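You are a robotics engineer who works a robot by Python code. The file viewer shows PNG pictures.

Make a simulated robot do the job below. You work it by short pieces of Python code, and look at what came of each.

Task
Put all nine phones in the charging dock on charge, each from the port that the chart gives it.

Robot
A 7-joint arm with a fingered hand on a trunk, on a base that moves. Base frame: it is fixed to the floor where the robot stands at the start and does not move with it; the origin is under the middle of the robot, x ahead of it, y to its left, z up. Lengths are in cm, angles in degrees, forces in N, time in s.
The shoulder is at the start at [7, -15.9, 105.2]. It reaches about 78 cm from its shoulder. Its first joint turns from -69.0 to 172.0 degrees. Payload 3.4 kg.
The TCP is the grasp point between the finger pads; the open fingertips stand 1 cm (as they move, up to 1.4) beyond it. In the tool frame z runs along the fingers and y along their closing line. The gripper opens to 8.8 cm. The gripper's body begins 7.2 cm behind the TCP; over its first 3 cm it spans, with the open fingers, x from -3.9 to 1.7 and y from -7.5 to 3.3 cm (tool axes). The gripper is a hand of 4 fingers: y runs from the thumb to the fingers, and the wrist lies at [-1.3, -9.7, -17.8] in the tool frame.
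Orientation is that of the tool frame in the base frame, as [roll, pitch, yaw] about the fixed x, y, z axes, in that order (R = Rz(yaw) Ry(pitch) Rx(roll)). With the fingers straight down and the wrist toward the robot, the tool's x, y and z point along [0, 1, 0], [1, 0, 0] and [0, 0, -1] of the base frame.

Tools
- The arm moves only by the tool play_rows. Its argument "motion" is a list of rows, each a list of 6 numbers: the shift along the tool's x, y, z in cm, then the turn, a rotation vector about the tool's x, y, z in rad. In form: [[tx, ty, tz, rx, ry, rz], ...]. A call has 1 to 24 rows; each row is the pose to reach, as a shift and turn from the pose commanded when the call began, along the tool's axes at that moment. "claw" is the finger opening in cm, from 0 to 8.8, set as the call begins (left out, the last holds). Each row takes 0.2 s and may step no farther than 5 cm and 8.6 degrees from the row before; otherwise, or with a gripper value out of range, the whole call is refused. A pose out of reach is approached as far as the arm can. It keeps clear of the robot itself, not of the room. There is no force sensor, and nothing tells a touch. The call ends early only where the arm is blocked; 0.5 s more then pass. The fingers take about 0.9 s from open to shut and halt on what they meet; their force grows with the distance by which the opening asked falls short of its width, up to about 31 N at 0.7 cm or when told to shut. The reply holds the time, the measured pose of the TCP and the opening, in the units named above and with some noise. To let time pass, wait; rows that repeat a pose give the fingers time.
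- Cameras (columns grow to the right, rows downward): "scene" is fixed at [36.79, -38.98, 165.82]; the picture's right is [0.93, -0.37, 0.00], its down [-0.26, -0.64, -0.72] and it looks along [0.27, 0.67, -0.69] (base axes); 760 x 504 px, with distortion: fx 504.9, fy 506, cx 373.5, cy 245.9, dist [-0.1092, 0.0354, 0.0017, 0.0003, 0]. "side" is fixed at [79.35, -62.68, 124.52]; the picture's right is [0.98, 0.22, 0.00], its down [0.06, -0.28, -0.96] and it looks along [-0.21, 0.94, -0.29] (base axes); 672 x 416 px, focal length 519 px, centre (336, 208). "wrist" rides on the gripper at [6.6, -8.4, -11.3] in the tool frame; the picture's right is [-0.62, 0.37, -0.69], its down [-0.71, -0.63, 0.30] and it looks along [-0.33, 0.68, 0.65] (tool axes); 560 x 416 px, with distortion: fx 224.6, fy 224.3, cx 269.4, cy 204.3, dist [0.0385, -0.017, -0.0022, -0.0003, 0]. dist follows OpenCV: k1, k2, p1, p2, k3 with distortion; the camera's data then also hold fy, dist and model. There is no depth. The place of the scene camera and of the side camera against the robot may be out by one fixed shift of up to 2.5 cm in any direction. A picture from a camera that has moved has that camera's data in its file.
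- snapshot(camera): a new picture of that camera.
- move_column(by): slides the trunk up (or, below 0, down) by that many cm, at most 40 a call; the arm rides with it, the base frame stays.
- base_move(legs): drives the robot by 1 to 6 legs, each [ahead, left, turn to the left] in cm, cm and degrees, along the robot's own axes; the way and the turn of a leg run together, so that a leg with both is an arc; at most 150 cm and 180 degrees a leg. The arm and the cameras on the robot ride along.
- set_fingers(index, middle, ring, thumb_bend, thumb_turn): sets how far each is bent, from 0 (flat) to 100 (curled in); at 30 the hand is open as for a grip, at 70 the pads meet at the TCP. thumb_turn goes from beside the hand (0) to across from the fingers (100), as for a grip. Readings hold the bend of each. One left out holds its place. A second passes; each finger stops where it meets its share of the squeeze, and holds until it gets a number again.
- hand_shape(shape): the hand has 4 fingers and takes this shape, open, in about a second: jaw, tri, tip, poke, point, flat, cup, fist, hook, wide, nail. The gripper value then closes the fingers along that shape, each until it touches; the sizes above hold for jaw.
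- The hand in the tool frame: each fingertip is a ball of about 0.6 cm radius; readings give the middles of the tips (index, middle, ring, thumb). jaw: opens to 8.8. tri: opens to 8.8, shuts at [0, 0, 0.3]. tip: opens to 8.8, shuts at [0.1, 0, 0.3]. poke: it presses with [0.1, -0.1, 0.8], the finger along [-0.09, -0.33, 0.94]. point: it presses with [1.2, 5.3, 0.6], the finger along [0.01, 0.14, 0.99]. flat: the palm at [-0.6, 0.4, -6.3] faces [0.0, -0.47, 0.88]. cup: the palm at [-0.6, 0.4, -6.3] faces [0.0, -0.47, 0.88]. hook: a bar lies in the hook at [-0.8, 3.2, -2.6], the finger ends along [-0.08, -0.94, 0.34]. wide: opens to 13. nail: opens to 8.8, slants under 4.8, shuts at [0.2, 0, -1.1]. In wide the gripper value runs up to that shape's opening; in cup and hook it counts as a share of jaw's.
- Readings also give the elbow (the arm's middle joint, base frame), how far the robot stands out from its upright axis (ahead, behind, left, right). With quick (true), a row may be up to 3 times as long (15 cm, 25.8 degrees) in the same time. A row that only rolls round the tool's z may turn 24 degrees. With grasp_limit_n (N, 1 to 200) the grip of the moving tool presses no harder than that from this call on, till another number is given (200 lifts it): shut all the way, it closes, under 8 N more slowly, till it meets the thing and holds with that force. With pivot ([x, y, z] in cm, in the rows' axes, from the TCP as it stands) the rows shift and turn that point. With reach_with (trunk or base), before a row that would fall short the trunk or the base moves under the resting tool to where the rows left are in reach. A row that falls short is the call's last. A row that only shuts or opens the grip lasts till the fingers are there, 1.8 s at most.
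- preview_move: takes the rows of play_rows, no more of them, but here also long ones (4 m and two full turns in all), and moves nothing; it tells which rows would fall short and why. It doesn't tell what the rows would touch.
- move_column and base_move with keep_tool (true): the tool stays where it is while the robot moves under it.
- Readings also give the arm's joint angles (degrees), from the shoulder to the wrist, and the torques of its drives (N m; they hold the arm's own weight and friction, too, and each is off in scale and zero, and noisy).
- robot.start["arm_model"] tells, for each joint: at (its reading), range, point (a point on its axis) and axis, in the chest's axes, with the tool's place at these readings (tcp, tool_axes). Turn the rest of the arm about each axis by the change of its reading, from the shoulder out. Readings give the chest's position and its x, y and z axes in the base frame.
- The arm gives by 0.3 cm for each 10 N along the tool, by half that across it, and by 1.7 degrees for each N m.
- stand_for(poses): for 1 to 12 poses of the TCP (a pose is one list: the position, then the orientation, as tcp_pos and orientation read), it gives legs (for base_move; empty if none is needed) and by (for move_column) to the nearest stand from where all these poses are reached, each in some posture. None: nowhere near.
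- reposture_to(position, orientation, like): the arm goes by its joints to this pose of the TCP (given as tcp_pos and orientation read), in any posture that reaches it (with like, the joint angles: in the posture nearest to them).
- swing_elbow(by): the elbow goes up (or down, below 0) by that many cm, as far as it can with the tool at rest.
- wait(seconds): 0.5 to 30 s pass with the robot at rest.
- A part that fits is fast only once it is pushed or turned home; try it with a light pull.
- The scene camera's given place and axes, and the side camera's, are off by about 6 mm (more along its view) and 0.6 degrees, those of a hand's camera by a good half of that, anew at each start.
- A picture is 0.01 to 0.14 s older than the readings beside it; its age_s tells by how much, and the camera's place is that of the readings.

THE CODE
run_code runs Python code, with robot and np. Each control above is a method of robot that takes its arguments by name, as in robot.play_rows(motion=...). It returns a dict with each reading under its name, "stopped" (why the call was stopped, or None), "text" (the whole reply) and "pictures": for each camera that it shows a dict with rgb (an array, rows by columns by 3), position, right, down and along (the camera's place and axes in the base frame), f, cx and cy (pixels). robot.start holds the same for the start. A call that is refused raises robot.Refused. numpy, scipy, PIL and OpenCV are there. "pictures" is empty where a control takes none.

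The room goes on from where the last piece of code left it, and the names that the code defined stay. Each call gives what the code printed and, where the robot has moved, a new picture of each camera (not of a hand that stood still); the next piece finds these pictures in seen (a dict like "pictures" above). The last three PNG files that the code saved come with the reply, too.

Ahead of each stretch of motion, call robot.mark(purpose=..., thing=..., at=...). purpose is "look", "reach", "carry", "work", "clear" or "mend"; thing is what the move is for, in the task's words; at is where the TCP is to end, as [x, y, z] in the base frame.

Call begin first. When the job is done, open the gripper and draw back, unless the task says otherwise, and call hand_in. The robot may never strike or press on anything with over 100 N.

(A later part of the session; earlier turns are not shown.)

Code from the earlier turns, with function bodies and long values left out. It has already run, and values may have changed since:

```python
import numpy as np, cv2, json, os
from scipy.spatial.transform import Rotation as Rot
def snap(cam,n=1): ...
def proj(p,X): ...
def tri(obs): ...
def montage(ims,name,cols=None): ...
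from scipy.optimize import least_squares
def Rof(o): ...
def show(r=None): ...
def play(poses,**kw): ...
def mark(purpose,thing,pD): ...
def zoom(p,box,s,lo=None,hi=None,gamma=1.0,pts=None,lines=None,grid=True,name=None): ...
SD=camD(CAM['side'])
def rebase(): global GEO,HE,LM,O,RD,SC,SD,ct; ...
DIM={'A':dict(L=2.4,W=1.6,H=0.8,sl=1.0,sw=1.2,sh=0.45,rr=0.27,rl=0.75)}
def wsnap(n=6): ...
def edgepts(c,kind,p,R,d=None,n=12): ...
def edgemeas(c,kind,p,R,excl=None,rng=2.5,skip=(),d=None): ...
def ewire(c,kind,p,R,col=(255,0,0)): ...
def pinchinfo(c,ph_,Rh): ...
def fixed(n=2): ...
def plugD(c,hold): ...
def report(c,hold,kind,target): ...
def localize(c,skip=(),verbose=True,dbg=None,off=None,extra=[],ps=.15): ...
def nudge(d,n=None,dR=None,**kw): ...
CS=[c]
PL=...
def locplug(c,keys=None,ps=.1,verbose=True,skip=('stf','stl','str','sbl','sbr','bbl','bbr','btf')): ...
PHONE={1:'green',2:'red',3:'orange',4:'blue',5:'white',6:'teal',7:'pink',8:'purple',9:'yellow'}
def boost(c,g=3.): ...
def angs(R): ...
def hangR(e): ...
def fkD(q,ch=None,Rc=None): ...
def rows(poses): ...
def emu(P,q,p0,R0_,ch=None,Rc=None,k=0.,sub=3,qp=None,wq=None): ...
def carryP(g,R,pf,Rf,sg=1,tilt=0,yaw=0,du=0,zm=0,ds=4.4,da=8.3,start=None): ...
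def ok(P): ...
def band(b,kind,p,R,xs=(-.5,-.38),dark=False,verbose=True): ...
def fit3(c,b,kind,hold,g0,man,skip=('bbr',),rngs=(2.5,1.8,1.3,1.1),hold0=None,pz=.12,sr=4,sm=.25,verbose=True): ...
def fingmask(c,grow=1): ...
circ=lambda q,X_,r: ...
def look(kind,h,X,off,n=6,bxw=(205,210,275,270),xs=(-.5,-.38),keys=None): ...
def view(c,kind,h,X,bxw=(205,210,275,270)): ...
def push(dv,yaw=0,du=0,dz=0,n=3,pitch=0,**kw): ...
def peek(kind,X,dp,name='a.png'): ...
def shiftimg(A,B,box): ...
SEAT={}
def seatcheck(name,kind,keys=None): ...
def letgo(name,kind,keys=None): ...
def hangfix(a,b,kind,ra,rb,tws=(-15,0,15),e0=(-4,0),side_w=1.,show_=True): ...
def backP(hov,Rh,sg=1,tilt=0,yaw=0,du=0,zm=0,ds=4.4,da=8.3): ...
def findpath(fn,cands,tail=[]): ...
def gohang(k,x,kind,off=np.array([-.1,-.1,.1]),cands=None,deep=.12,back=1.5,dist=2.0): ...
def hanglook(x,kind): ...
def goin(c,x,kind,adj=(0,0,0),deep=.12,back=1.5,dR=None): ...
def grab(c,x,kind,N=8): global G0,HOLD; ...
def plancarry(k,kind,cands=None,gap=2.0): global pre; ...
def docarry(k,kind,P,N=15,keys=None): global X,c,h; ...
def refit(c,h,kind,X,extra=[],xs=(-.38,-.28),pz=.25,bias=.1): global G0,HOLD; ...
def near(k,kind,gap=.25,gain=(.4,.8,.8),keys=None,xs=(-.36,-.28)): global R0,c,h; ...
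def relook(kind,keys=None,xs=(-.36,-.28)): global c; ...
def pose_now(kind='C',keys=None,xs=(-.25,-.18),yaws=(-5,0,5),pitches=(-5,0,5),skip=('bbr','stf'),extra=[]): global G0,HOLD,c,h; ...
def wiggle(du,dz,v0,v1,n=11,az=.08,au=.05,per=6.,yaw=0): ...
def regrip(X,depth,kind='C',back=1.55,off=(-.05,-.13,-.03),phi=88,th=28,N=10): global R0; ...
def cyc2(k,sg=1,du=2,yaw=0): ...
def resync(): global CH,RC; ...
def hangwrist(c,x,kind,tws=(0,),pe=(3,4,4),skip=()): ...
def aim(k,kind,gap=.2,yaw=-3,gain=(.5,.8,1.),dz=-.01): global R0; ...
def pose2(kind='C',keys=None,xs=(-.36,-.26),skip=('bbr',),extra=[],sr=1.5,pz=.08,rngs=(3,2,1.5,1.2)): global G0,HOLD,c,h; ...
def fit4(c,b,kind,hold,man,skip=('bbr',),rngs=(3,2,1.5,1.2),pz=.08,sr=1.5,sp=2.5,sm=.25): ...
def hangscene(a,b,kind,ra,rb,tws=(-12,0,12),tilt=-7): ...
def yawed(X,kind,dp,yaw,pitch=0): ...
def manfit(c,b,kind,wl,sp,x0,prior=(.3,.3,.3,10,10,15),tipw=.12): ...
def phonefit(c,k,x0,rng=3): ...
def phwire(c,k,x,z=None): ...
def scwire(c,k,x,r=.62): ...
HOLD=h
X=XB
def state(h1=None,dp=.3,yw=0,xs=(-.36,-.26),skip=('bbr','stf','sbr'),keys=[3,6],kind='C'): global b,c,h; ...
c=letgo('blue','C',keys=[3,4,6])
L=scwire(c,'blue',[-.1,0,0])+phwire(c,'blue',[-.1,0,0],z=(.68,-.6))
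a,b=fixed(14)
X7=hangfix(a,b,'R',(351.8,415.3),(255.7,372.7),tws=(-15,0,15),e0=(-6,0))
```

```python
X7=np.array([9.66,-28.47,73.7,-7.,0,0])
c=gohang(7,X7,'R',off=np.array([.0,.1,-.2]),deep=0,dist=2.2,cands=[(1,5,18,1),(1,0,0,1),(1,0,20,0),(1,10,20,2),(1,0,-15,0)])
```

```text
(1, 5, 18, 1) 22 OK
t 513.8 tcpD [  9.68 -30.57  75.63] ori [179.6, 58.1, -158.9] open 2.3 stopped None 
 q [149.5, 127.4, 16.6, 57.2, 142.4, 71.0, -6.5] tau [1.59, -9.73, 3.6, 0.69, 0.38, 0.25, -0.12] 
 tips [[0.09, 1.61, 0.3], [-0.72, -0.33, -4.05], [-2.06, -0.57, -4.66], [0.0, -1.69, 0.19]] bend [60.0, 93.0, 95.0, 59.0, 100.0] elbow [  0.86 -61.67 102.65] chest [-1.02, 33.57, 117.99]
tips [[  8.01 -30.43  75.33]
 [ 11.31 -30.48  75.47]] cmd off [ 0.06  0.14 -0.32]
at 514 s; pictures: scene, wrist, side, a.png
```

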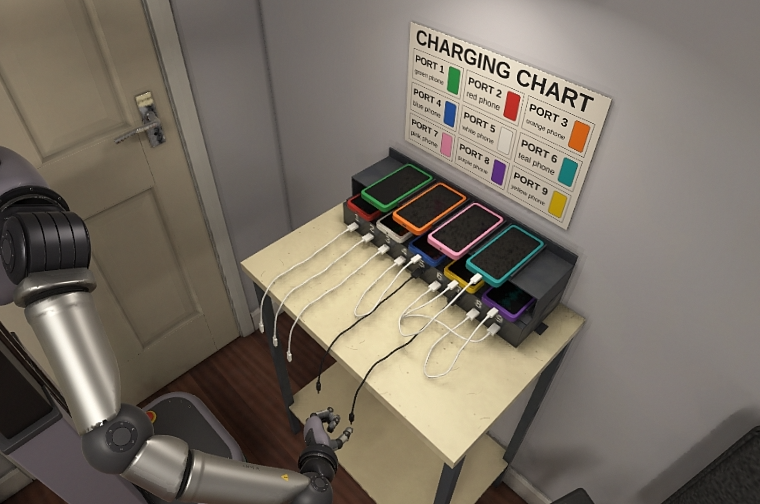

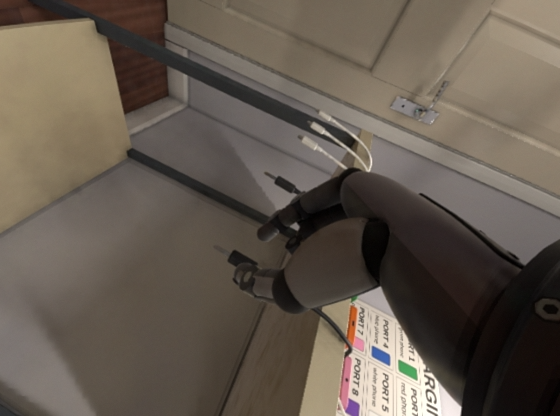

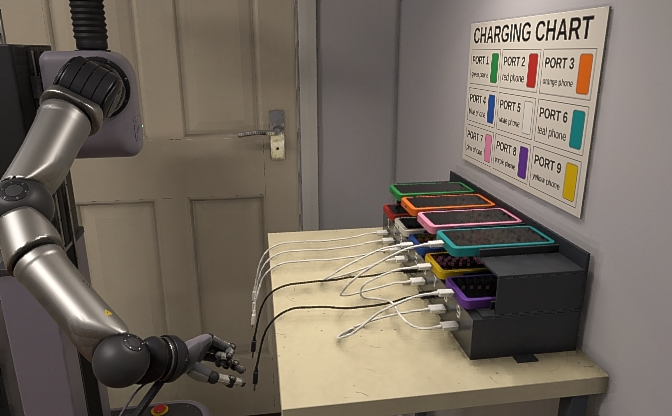

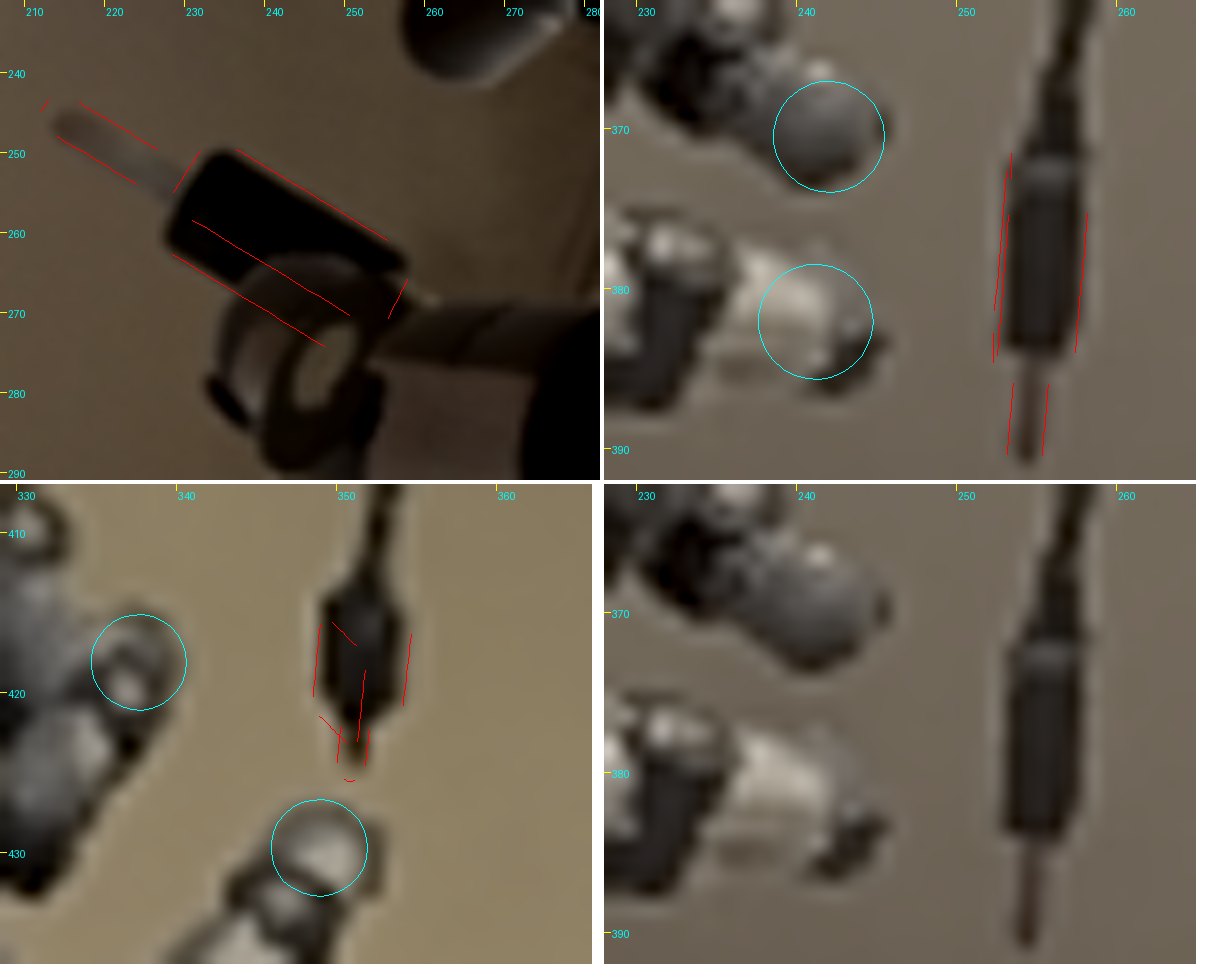

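```python
cw=wsnap(20)
x=hangwrist(c,X7,'R',tws=(-15,0,15),pe=(3,4,15));print(x)
montage([zoom(cw,(210,238,268,280),11,lo=12,hi=50),zoom(cw,(210,238,268,280),11,lo=12,hi=90,lines=ewire(c,'R',x[:3],hangR(x[3:])))],'a.png')
```

```text
hang [  9.71 -28.45  73.82  -3.83   2.04 -20.45] +- [0.03 0.05 0.02 3.21 2.62 1.83] score 8.5 of [10]
hang [  9.71 -28.45  73.82  -3.95   1.94 -20.4 ] +- [0.03 0.05 0.02 3.17 2.59 1.85] score 8.4 of [10]
hang [  9.68 -28.46  73.82  -3.13   1.78  15.11] +- [0.03 0.05 0.02 3.52 1.48 2.8 ] score 8.2 of [9]
[  9.71 -28.45  73.82  -3.83   2.04 -20.45]
at 514 s; pictures: b.png, a.png
```

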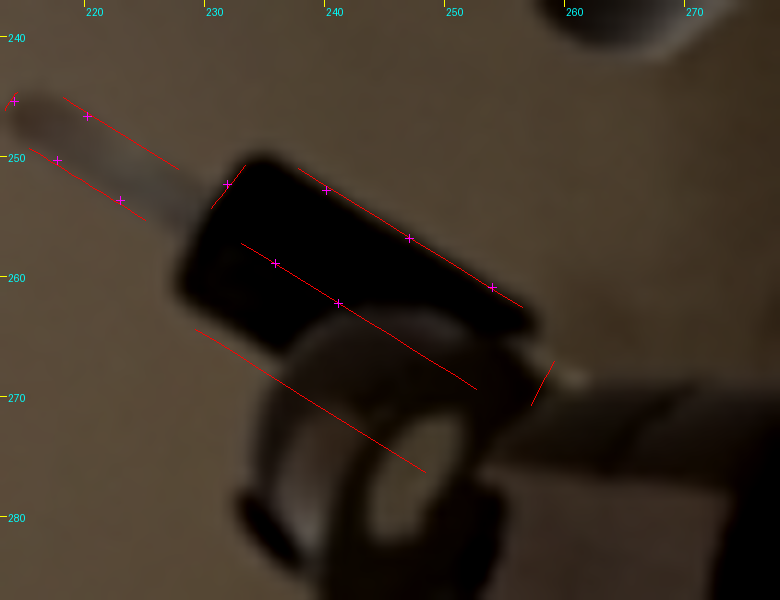

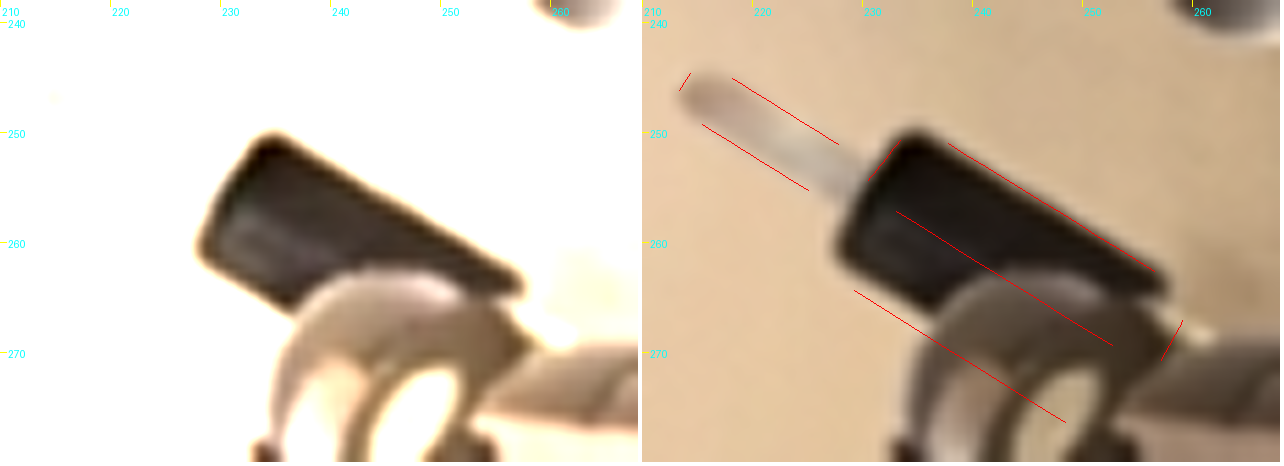

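```python
DIM['R'].update(W=.81,H=.74,r=.12,sl=1.36,sw=.33,sh=.33)
X7=np.array([9.70,-28.44,73.80,-6.,1.,0])
c=goin(c,X7,'R',deep=0,adj=(0,-.05,0),back=1.55)
Rpl=hangR(X7[3:]);print('want',X7[:3]-Rpl[:,0]*1.55,'mid',c['tp'].mean(0),(c['tp']-X7[:3])@Rpl)
```

```text
move [ 0.07  2.13 -0.06]
tips [[  8.04 -28.25  75.51]
 [ 11.34 -28.3   75.64]] cmd off [ 0.02  0.2  -0.08]
want [  9.73 -28.28  75.34] mid [  9.69 -28.27  75.58] [[-1.69 -1.69 -0.01]
 [-1.87  1.6   0.05]]
at 515 s; pictures: scene, wrist, side, a.png
```

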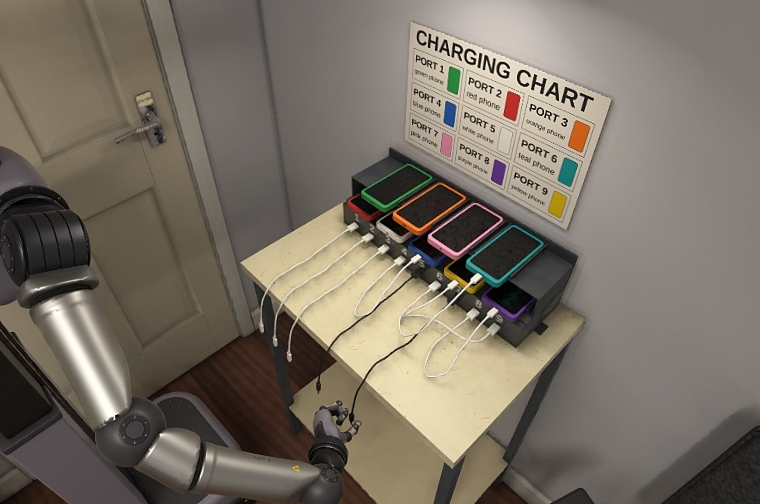

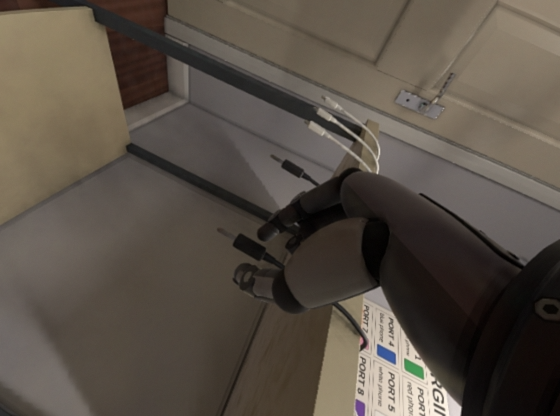

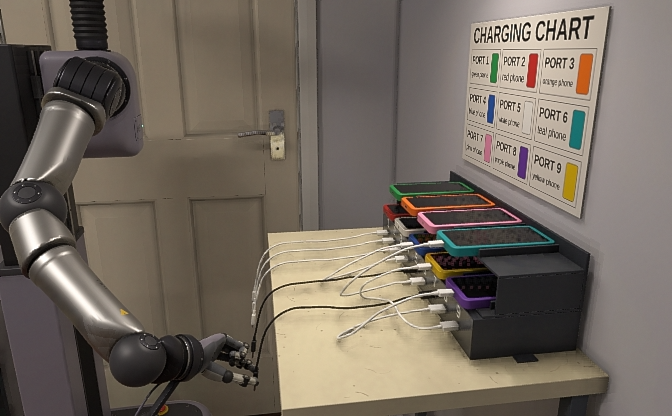

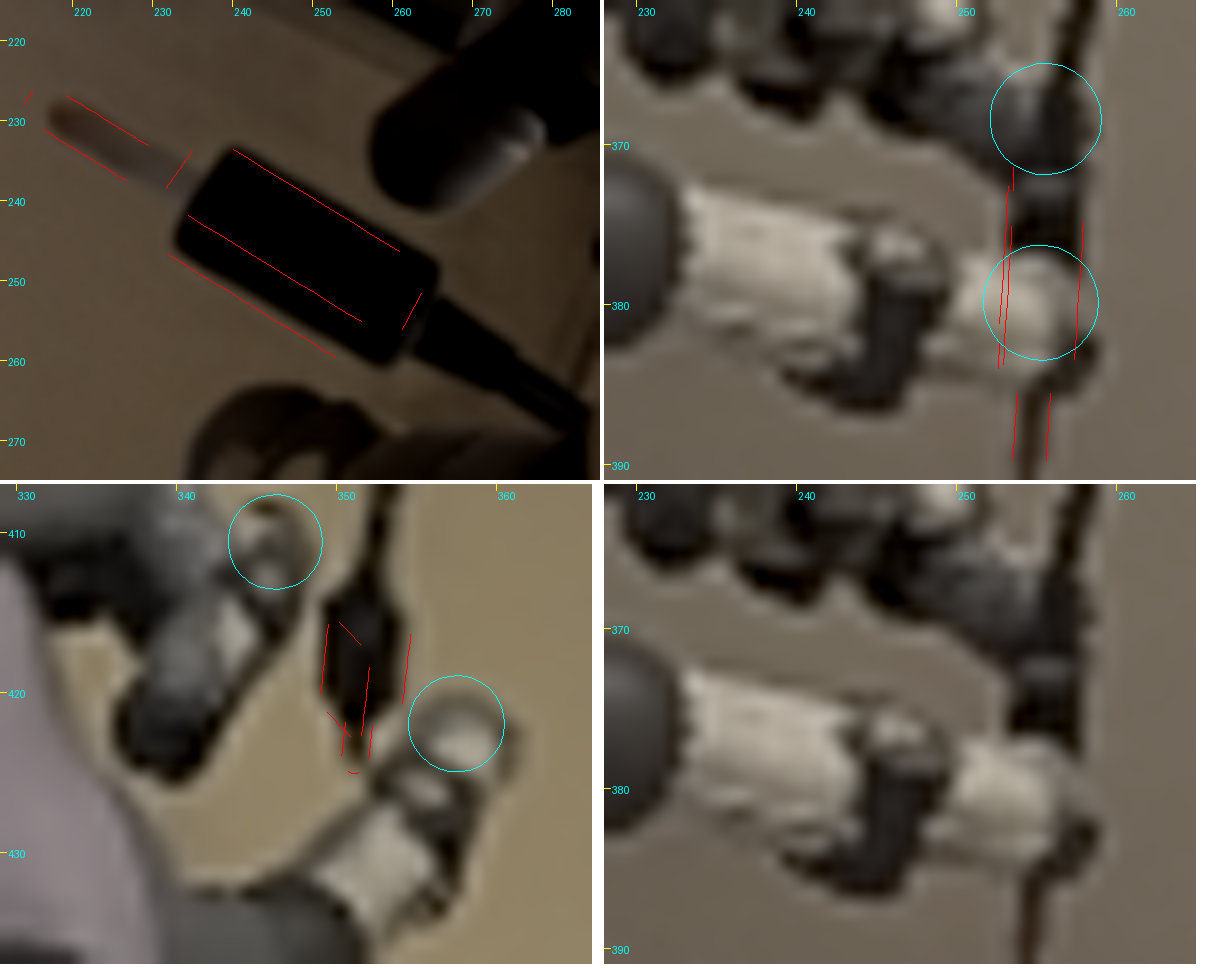

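```python
cw=wsnap(16);cw['tcp']=c['tcp'];cb=boost(cw);ex=fingmask(cw)
D0=dict(DIM['R']);y=np.r_[X7[:3]+[0,0,.15],X7[3:],D0['L'],D0['sl'],D0['W'],D0['sw']];y0=y.copy()
def dd(y): return dict(D0,L=y[6],sl=y[7],W=y[8],H=y[8]*.92,sw=y[9],sh=y[9])
for rg in(3,2,1.3):
    M=edgemeas(cb,'R',y[:3],hangR(y[3:6]),ex,rg,('btl',),d=dd(y))
    def f(y):
        E=edgepts(cb,'R',y[:3],hangR(y[3:6]),dd(y))
        return np.r_[[((proj(cb,E[m[0]][m[1]]).mean(0)-m[2])@m[3])/m[4] if m[0] in E else 0 for m in M],(y-y0)/[.2,.03,.2,1,3,4,.1,.1,.1,.05]]
    s=least_squares(f,y,loss='soft_l1');y=s.x
print(y,[(m[0],round(e*m[4],1)) for m,e in zip(M,s.fun)])
DIM['R']=dd(y);X7=y[:6].copy();print((c['tp']-X7[:3])@hangR(X7[3:]))
zoom(cw,(210,220,285,272),12,lo=12,hi=90,lines=ewire(cw,'R',X7[:3],hangR(X7[3:])),pts=[m[2] for m in M],name='a.png')
```

```text
[  9.66 -28.44  74.02  -5.95  -0.43   0.15   2.15   1.38   0.8    0.31] [('bbl', np.float64(-0.1)), ('bbl', np.float64(0.1)), ('bbl', np.float64(-0.0)), ('btr', np.float64(0.0)), ('btr', np.float64(0.0)), ('btr', np.float64(-0.0)), ('btf', np.float64(0.0)), ('btb', np.float64(-0.0)), ('sl', np.float64(-0.0)), ('sl', np.float64(-0.0)), ('sr', np.float64(0.0)), ('sr', np.float64(0.0)), ('sf', np.float64(0.0))]
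[[-1.52 -1.61 -0.04]
 [-1.62  1.69  0.03]]
at 515 s; pictures: a.png
```

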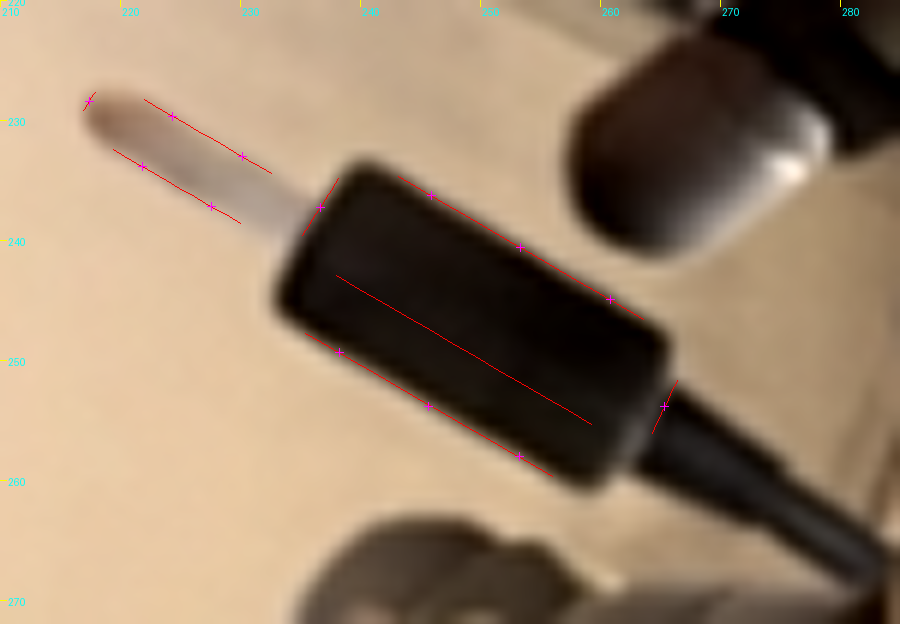

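```python
c=grab(c,X7,'R',N=8)
```

```text
t 516.3 tcpD [  9.87 -28.43  75.71] ori [179.8, 58.1, -158.6] open 0.66 stopped None 
 q [155.7, 126.8, 13.0, 54.1, 140.9, 71.0, -5.2] tau [2.01, -9.79, 3.59, 0.73, 0.41, 0.27, -0.16] 
 tips [[0.15, 0.69, 0.26], [-0.68, -0.35, -4.3], [-2.08, -0.61, -4.87], [-0.01, -1.02, 0.24]] bend [69.0, 95.0, 97.0, 66.0, 100.0] elbow [  1.16 -60.   102.36] chest [-1.01, 33.58, 117.99]
tips [[  8.96 -28.29  75.5 ]
 [ 10.67 -28.23  75.64]] cmd off [ 0.02  0.22 -0.07]
[[-1.49 -0.69  0.01]
 [-1.63  1.02 -0.04]]
at 516 s; pictures: scene, wrist, side, a.png
```

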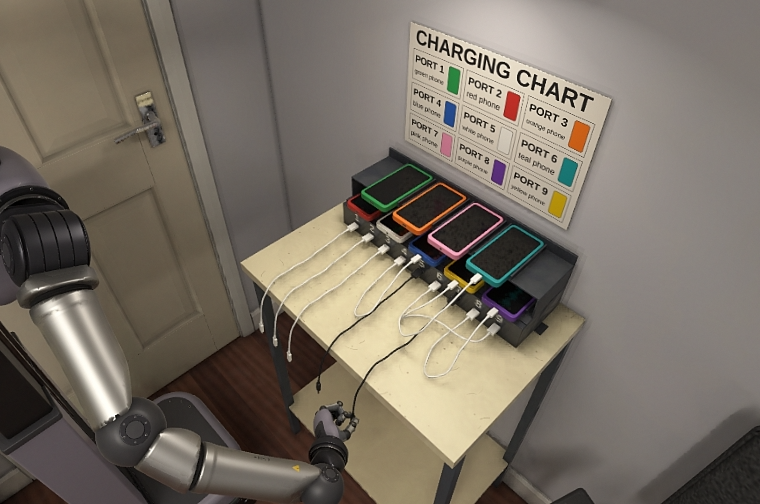

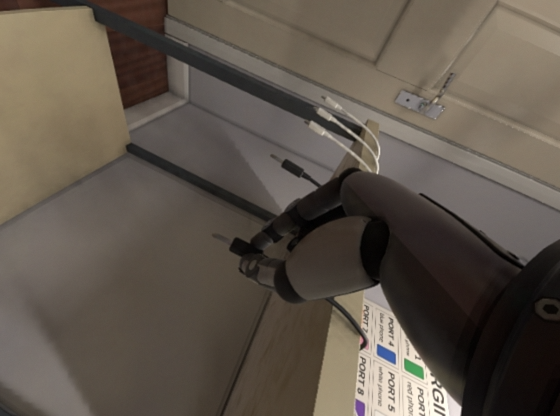

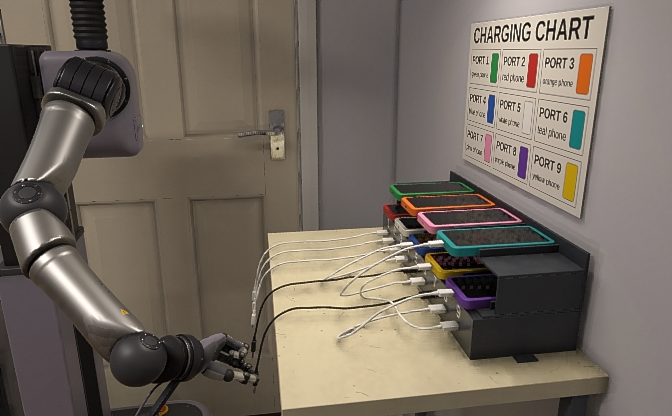

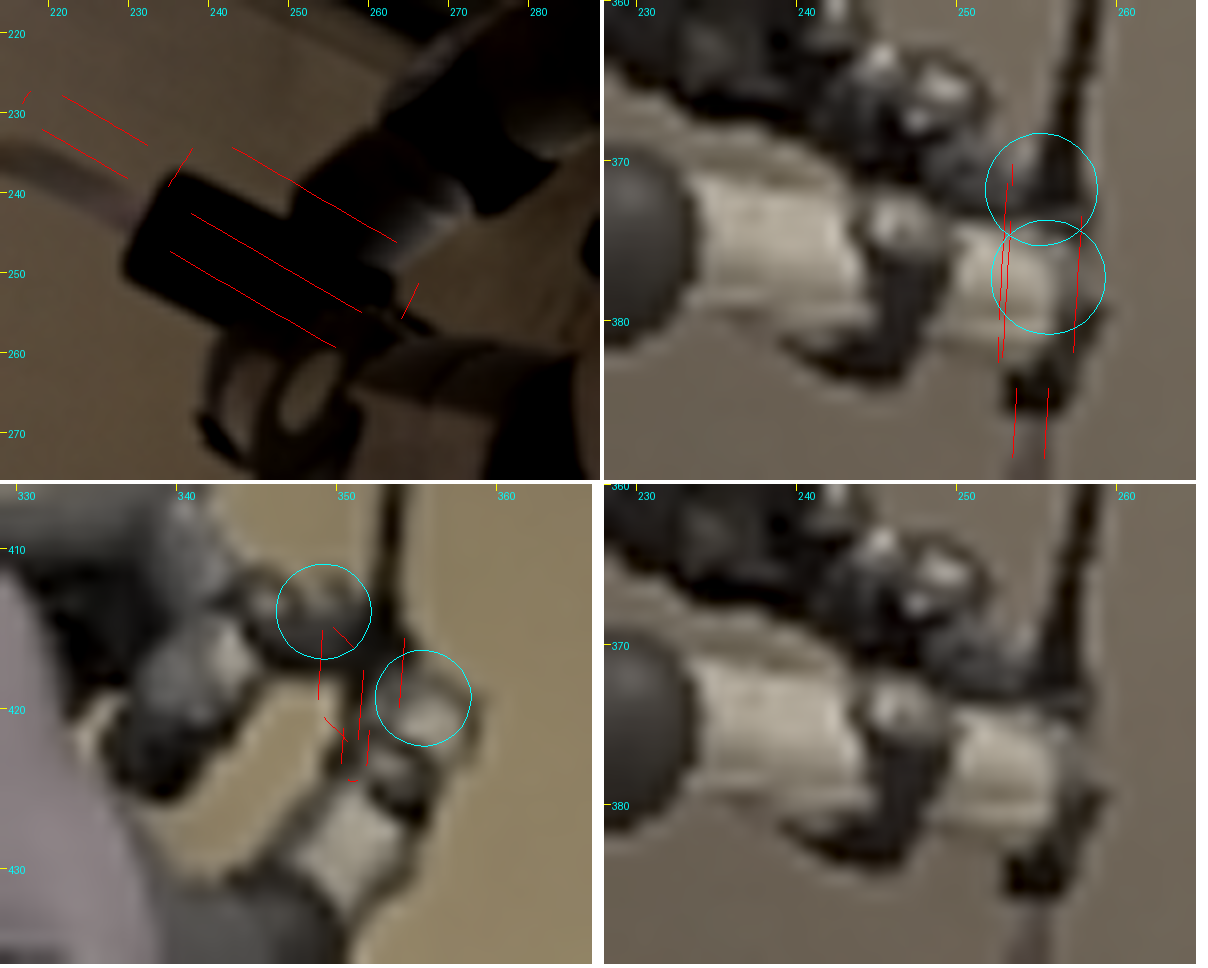

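```python
cw=wsnap(12);cw['tcp']=c['tcp'];cb=boost(cw)
h1=(HOLD[0]+HOLD[1]@np.array([.15,.4,0]),HOLD[1]@Rof([0,0,3]))
h=fit4(cb,c['side'],'R',h1,[],skip=('btl',),pz=.03,sr=2,sp=1.5,rngs=(4,3,2,1.3));print(pinchinfo(c,*h),np.degrees(Rot.from_matrix(HOLD[1].T@h[1]).as_rotvec()))
zoom(cw,(205,220,285,275),11,lo=12,hi=90,lines=ewire(cw,'R',*plugD(cw,h)),pts=[m[2] for m in cb['M']],name='a.png')
HOLD=h;G0=pinchinfo(c,*h)
P=plancarry(7,'R',cands=[(1,0,0,0),(1,0,0,1),(1,5,18,1),(1,0,20,0),(1,10,20,2),(1,0,-15,0)])
if P: print(np.array([p for p,R in P]))
```

```text
d [-0.1   0.02  0.    0.32 -0.22  0.82] side [] [('bbl', 0.0), ('bbl', 0.1), ('btr', -0.1), ('btr', -0.1), ('btf', 0.0), ('sl', -0.1), ('sl', 0.1), ('sr', -0.1), ('sr', 0.0), ('sf', 0.1)]
[[-1.61 -1.02  0.01]
 [-1.63  0.7  -0.05]] [ 0.32 -0.22  3.82]
(1, 0, 0, 0) 22 OK
[[  9.63 -29.27  79.81]
 [  9.63 -29.44  81.27]
 [  9.63 -29.55  82.2 ]
 [  9.63 -29.6   83.06]
 [  9.63 -29.58  84.19]
 [  9.63 -29.45  85.41]
 [  9.63 -29.23  86.66]
 [  9.63 -28.94  87.93]
 [  9.63 -28.59  89.19]
 [  9.59 -28.11  90.45]
 [  9.42 -27.3   91.78]
 [  9.15 -26.23  93.1 ]
 [  8.82 -25.    94.36]
 [  8.46 -23.69  95.5 ]
 [  8.06 -22.39  96.48]
 [  7.39 -21.04  97.5 ]
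 [  6.58 -19.57  98.49]
 [  5.82 -17.88  99.32]
 [  5.27 -15.88  99.87]
 [  5.11 -13.46 100.  ]
 [  5.11  -9.83  99.3 ]
 [  5.11  -5.35  98.02]]
at 516 s; pictures: scene, wrist, side, a.png
```

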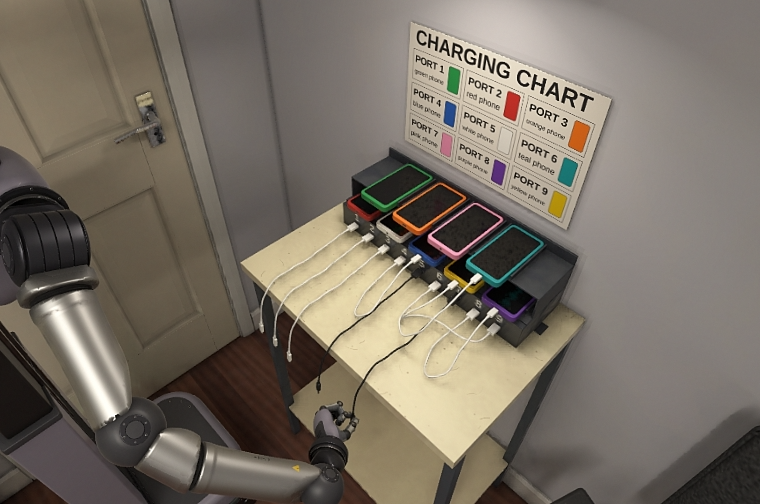

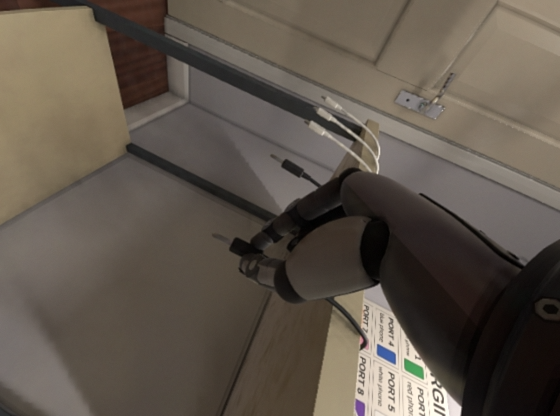

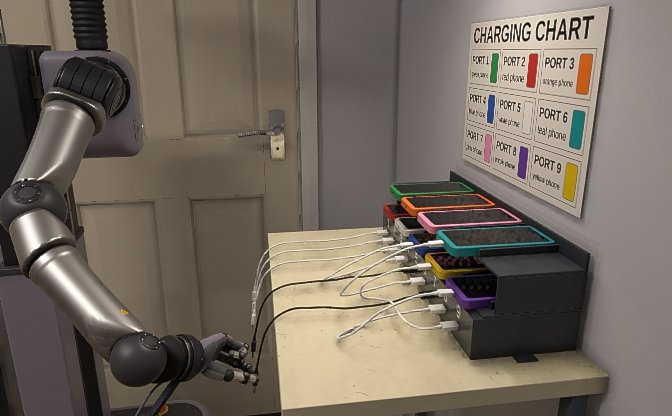

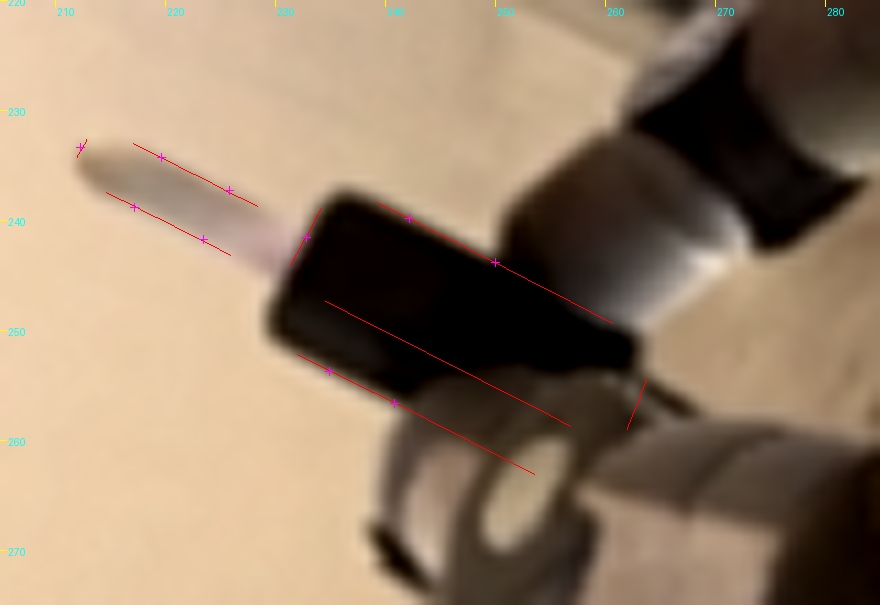

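```python
def docarry2(k,kind,P,N=10,keys=None):
    global X,h,c,b
    X=LM[PHONE[k]];mark('carry','%s plug of the port %d cable to the %s phone'%('USB-C' if kind=='C' else 'round',k,PHONE[k]),P[-1][0])
    play(P,claw=0,grasp_limit_n=N);show()
    c=localize(wsnap(8),off=np.array([0,-.1,-.1]))
    if keys: c=locplug(c,keys=keys)
    b=dict(SD);s=snap('side',12);b['avg']=s['avg'];b['rgb']=s['rgb'];b.pop('_f32',None);c['side']=b;CS.append(c)
    h=HOLD;report(c,h,kind,X);view(c,kind,h,X,bxw=(195,210,275,270))
docarry2(7,'R',P,N=10,keys=[4,5,6,'blue'])
```

```text
t 521.4 tcpD [ 5.18 -5.13 97.9 ] ori [179.6, -25.6, 17.3] open 0.55 stopped None 
 q [105.9, 62.3, 59.4, 83.5, 53.4, 75.4, -44.6] tau [11.34, -2.85, 4.92, -1.84, -0.55, -0.06, -0.11] 
 tips [[0.06, 0.71, 0.3], [-0.73, -0.21, -4.9], [-2.08, -0.32, -5.48], [0.1, -0.96, 0.2]] bend [69.0, 100.0, 100.0, 67.0, 100.0] elbow [  1.35 -40.77 120.47] chest [-0.96, 33.63, 118.0]
loc +- [0.02 0.02 0.03] pts 0/0 edges 51/51 | tcp [ 5.16 -5.17 97.9 ] off [ 0.05  0.18 -0.12] [-0.56 -0.25 -0.11]
with plugs 22 shift [-0.03  0.02 -0.05] +- [0.02 0.01 0.02] off [ 0.06  0.19 -0.15]
tip-target [ 0.07 -2.01 -0.13] roll,pitch(down+),yaw [-0.41  0.55 -0.16]
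at 521 s; pictures: scene, wrist, side, a.png
```

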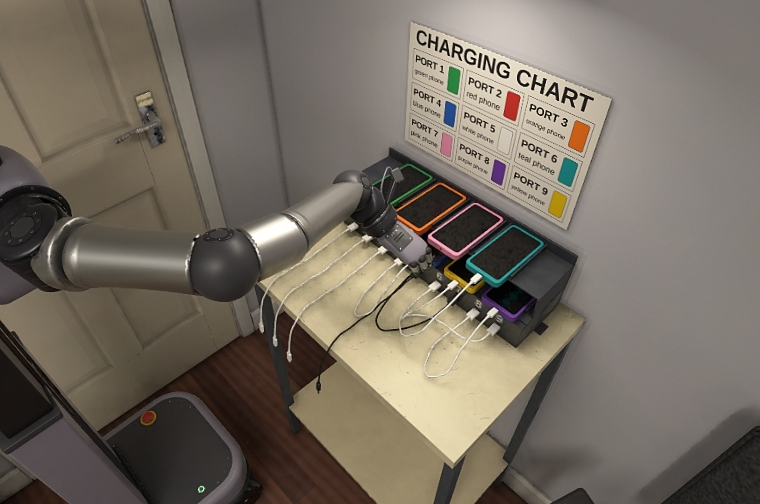

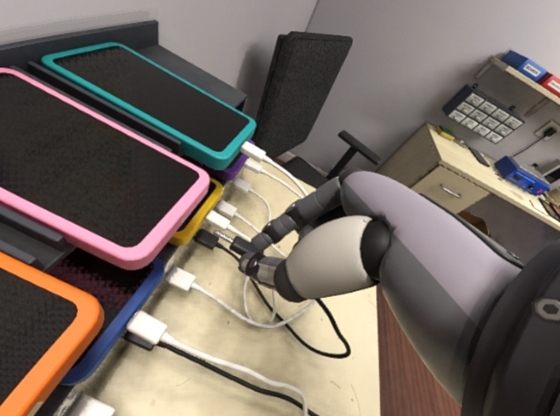

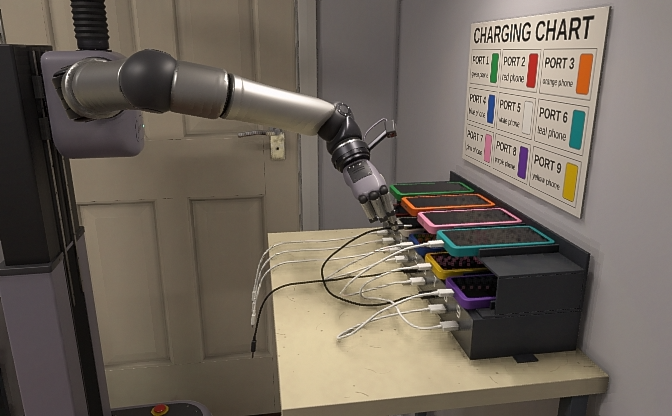

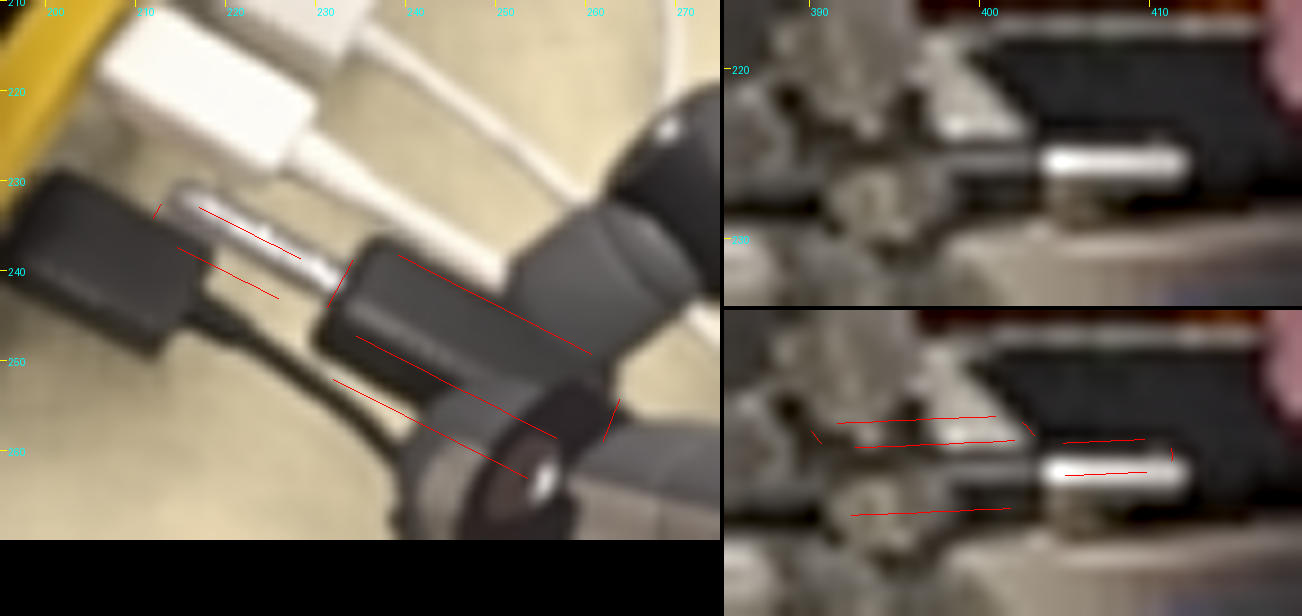

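```python
def pinband(b,p,R,xs=(.35,.7,1.05),verbose=True):
    g_=b['avg'].mean(2).astype(np.float32);out=[]
    for x in xs:
        uv=proj(b,p+R@[x,0,0])[0];s=np.arange(-3.5,3.51,.1)
        pr=np.mean([cv2.remap(g_,np.full((1,len(s)),uv[0]-.5+dx,np.float32),(uv[1]+s-.5)[None].astype(np.float32),cv2.INTER_CUBIC)[0] for dx in(-.5,0,.5)],0)
        i=12+np.argmax(pr[12:-12]);hi=pr[i];up=pr[:i];lo=pr[i:];t1=(hi+up[max(0,i-22):].min())/2;t2=(hi+lo[:22].min())/2
        j=np.where(up<t1)[0];k=np.where(lo<t2)[0]
        if not len(j) or not len(k): continue
        y1,y2=s[j[-1]]+.05,s[i+k[0]]-.05;out.append((np.array([x,0,0.]),uv[0],uv[1]+(y1+y2)/2))
        if verbose: print('pin x',x,'col %.1f row %.2f off %.2f width %.2f hi %d'%(uv[0],uv[1]+(y1+y2)/2,(y1+y2)/2,y2-y1,hi))
    return out
man=pinband(b,*plugD(c,h))
h1=(h[0]+h[1]@np.array([0,-.2,-.08]),h[1])
h=fit4(c,b,'R',h1,man,skip=('btl',),pz=.15,sr=4,sp=4,rngs=(2.5,1.8,1.3));report(c,h,'R',X);print(pinchinfo(c,*h));view(c,'R',h,X,bxw=(195,210,275,270))
uv=proj(b,X)[0];uw=proj(c,X)[0];print(X,uv,uw)
montage([zoom(b,(uv[0]-12,uv[1]-12,uv[0]+12,uv[1]+12),24,gamma=.8),zoom(c,(uw[0]-18,uw[1]-18,uw[0]+18,uw[1]+18),16,lines=[circ(c,X,.05)])],'b.png')
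```

```text
pin x 0.35 col 405.1 row 225.49 off 0.70 width 1.30 hi 260
pin x 0.7 col 407.2 row 225.55 off 0.85 width 1.40 hi 218
pin x 1.05 col 409.3 row 225.61 off 1.00 width 1.50 hi 202
d [ 0.04  0.02 -0.05  2.2  -0.81  0.27] side [ 0.23  0.05 -0.13] [('bbl', 0.1), ('btr', -0.2), ('btr', -0.3), ('btf', -0.1), ('sl', -0.4), ('sl', -0.1), ('sr', 0.6), ('sr', 0.3), ('sf', -0.4)]
tip-target [ 0.23 -1.97 -0.22] roll,pitch(down+),yaw [ 1.79 -0.26  0.1 ]
[[-1.71 -0.85  0.1 ]
 [-1.58  0.82  0.14]]
[ 4.8   0.02 97.79] [422.97 222.97] [183.4  218.54]
at 521 s; pictures: a.png, b.png
```

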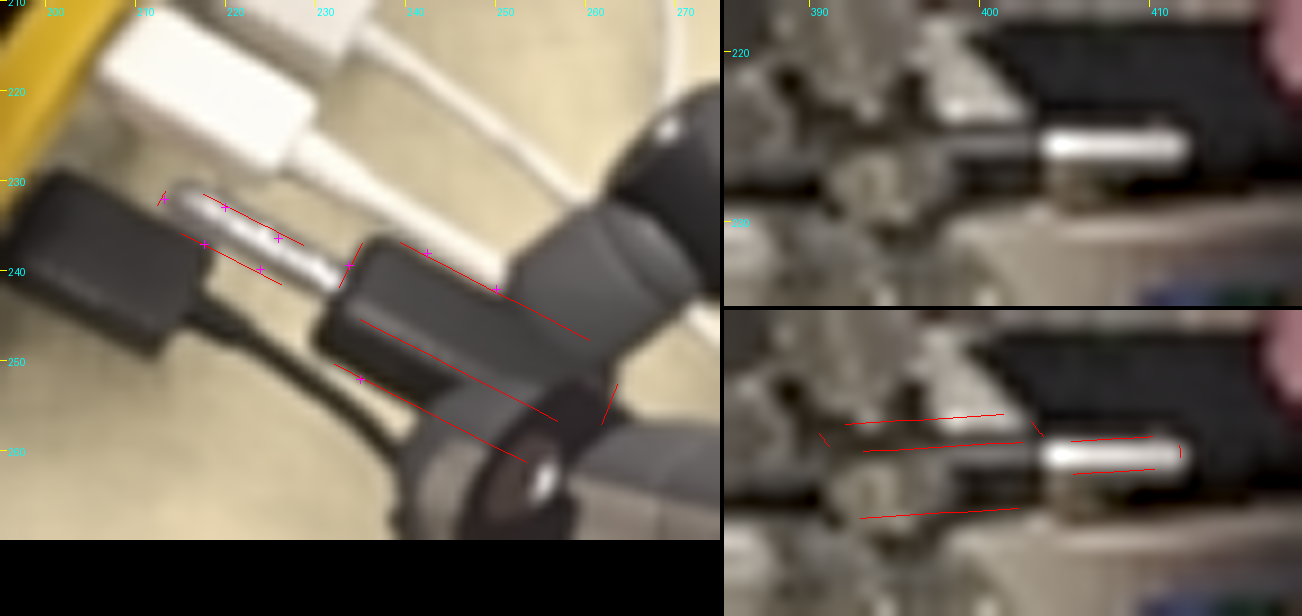

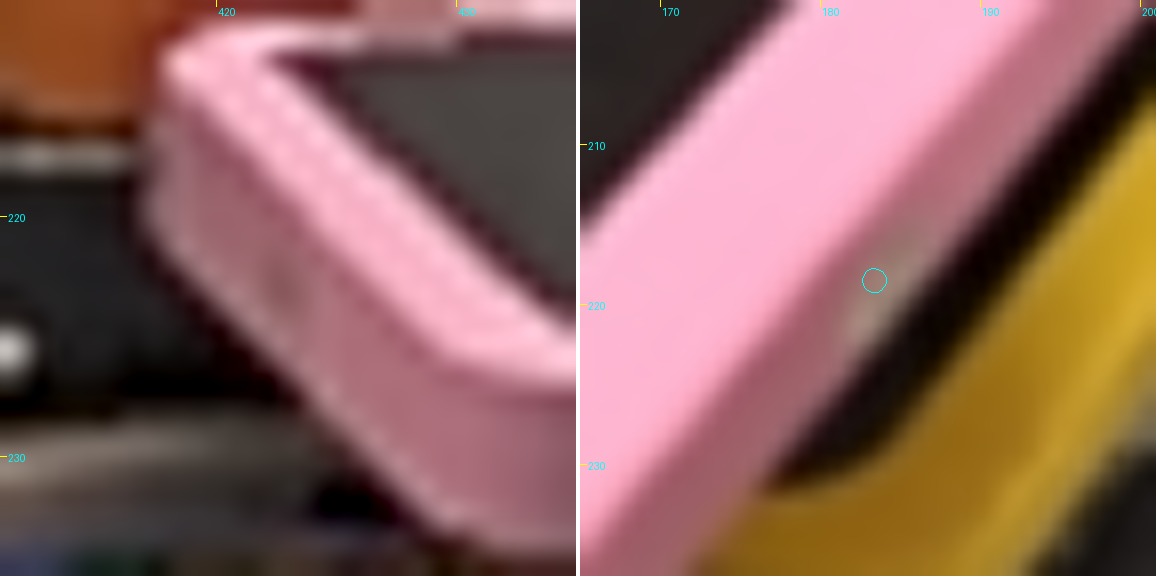

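```python
HOLD=h;G0=pinchinfo(c,*h)
def poseR(keys=None,xs=(.35,.7,1.05),skip=('btl',),pz=.08,sp=2.,extra=[],rngs=(2.5,1.8,1.3),h1=None):
    global c,h,HOLD,G0,b
    c=localize(wsnap(8),off=c['off'])
    if keys: c=locplug(c,keys=keys)
    b=dict(SD);s=snap('side',12);b['avg']=s['avg'];b['rgb']=s['rgb'];b.pop('_f32',None);c['side']=b;CS.append(c)
    if h1 is not None: h=h1
    print('same hold:',end=' ');report(c,h,'R',X)
    man=pinband(b,*plugD(c,h),xs=xs) if xs else []
    h=fit4(c,b,'R',h,man+extra,skip=skip,sr=2,pz=pz,sp=sp,rngs=rngs,sm=.35);HOLD=h;G0=pinchinfo(c,*h);view(c,'R',h,X,bxw=(195,210,275,270));print('pinch',G0);return report(c,h,'R',X)
aim(7,'R',gap=.25,yaw=-1,gain=(.5,.8,1.),dz=.03);poseR(keys=[4,5,6,'blue'])
```

```text
move [-0.3   1.72  0.26]
loc +- [0.03 0.03 0.05] pts 0/0 edges 43/43 | tcp [ 4.71 -3.55 98.12] off [-0.09  0.08 -0.17] [ 0.07 -0.17 -0.11]
with plugs 23 shift [-0.01  0.   -0.02] +- [0.01 0.01 0.02] off [-0.08  0.08 -0.17]
same hold: tip-target [-0.15 -0.36  0.04] roll,pitch(down+),yaw [ 1.07 -0.66 -0.94]
pin x 0.35 col 414.5 row 222.89 off -0.05 width 2.00 hi 122
pin x 0.7 col 416.6 row 222.56 off -0.25 width 1.40 hi 177
pin x 1.05 col 418.7 row 222.69 off 0.00 width 1.50 hi 134
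d [ 0.    0.01 -0.   -0.1  -0.17 -0.24] side [ 0.01  0.2  -0.05] [('bbl', -0.2), ('btr', 0.2), ('btr', -0.1), ('btf', -0.1), ('sl', 0.0), ('sl', -0.1), ('sr', 0.4), ('sr', 0.1), ('sf', -0.1)]
pinch [[-1.71 -0.87  0.1 ]
 [-1.59  0.8   0.14]]
tip-target [-0.15 -0.36  0.05] roll,pitch(down+),yaw [ 0.97 -0.83 -1.18]
at 523 s; pictures: scene, wrist, side, a.png
```

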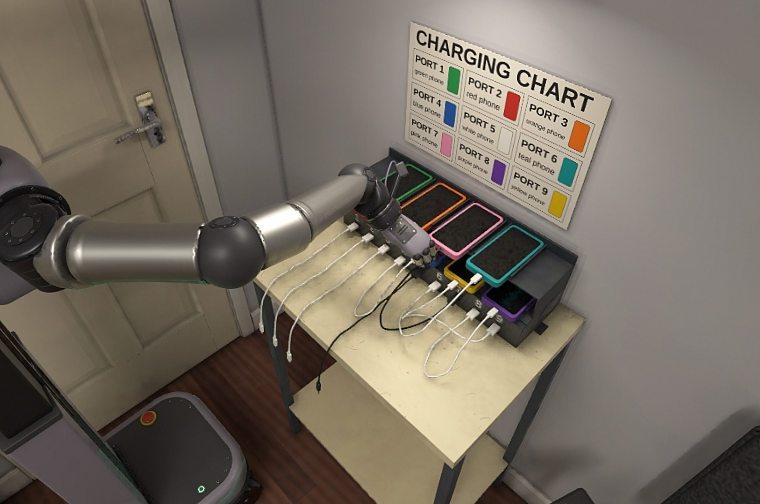

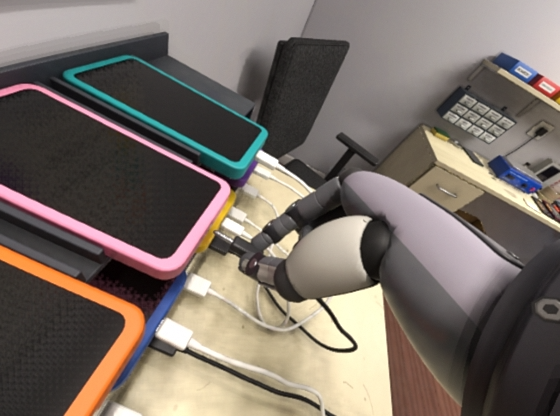

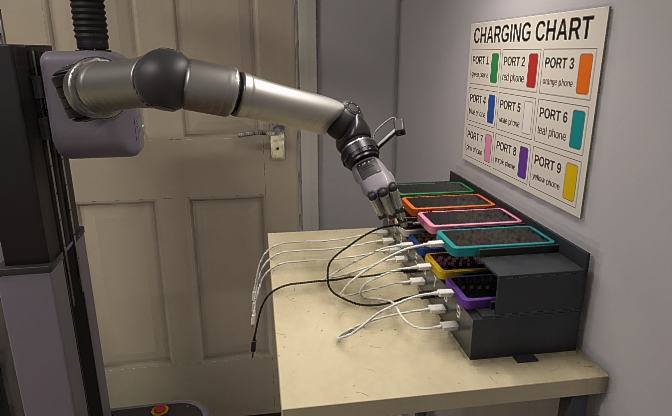

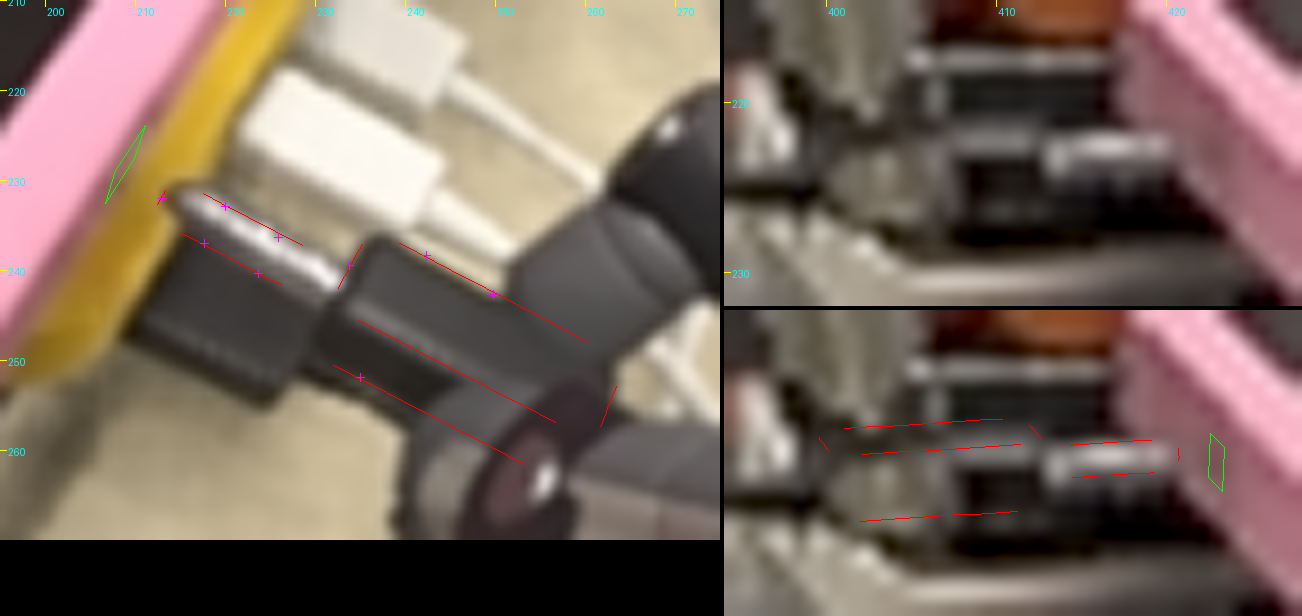

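```python
nudge([.12,.24,0]);poseR(keys=[4,5,6,'blue'])
```

```text
loc +- [0.02 0.02 0.03] pts 0/0 edges 38/38 | tcp [ 4.97 -3.37 98.05] off [ 0.05  0.02 -0.24] [ 0.07 -0.09 -0.1 ]
with plugs 20 shift [-0.03  0.01 -0.08] +- [0.02 0.02 0.02] off [ 0.07  0.03 -0.28]
same hold: tip-target [ 0.13 -0.17 -0.06] roll,pitch(down+),yaw [ 0.87 -0.86 -1.21]
pin x 0.35 col 416.1 row 223.53 off -0.45 width 1.40 hi 230
pin x 0.7 col 418.2 row 223.55 off -0.30 width 1.30 hi 194
pin x 1.05 col 420.3 row 223.52 off -0.20 width 1.30 hi 155
d [-0.01 -0.01  0.03 -0.07  0.15  1.73] side [ 0.22  0.06 -0.06] [('bbl', -0.1), ('btr', 0.3), ('btr', -0.5), ('btf', -0.2), ('btb', -0.1), ('sl', 0.3), ('sl', 0.2), ('sr', -0.0), ('sr', -0.5), ('sf', -0.4)]
pinch [[-1.73 -0.85  0.07]
 [-1.56  0.81  0.11]]
tip-target [ 0.05 -0.17 -0.04] roll,pitch(down+),yaw [ 0.77 -0.74  0.52]
at 524 s; pictures: scene, wrist, side, a.png
```

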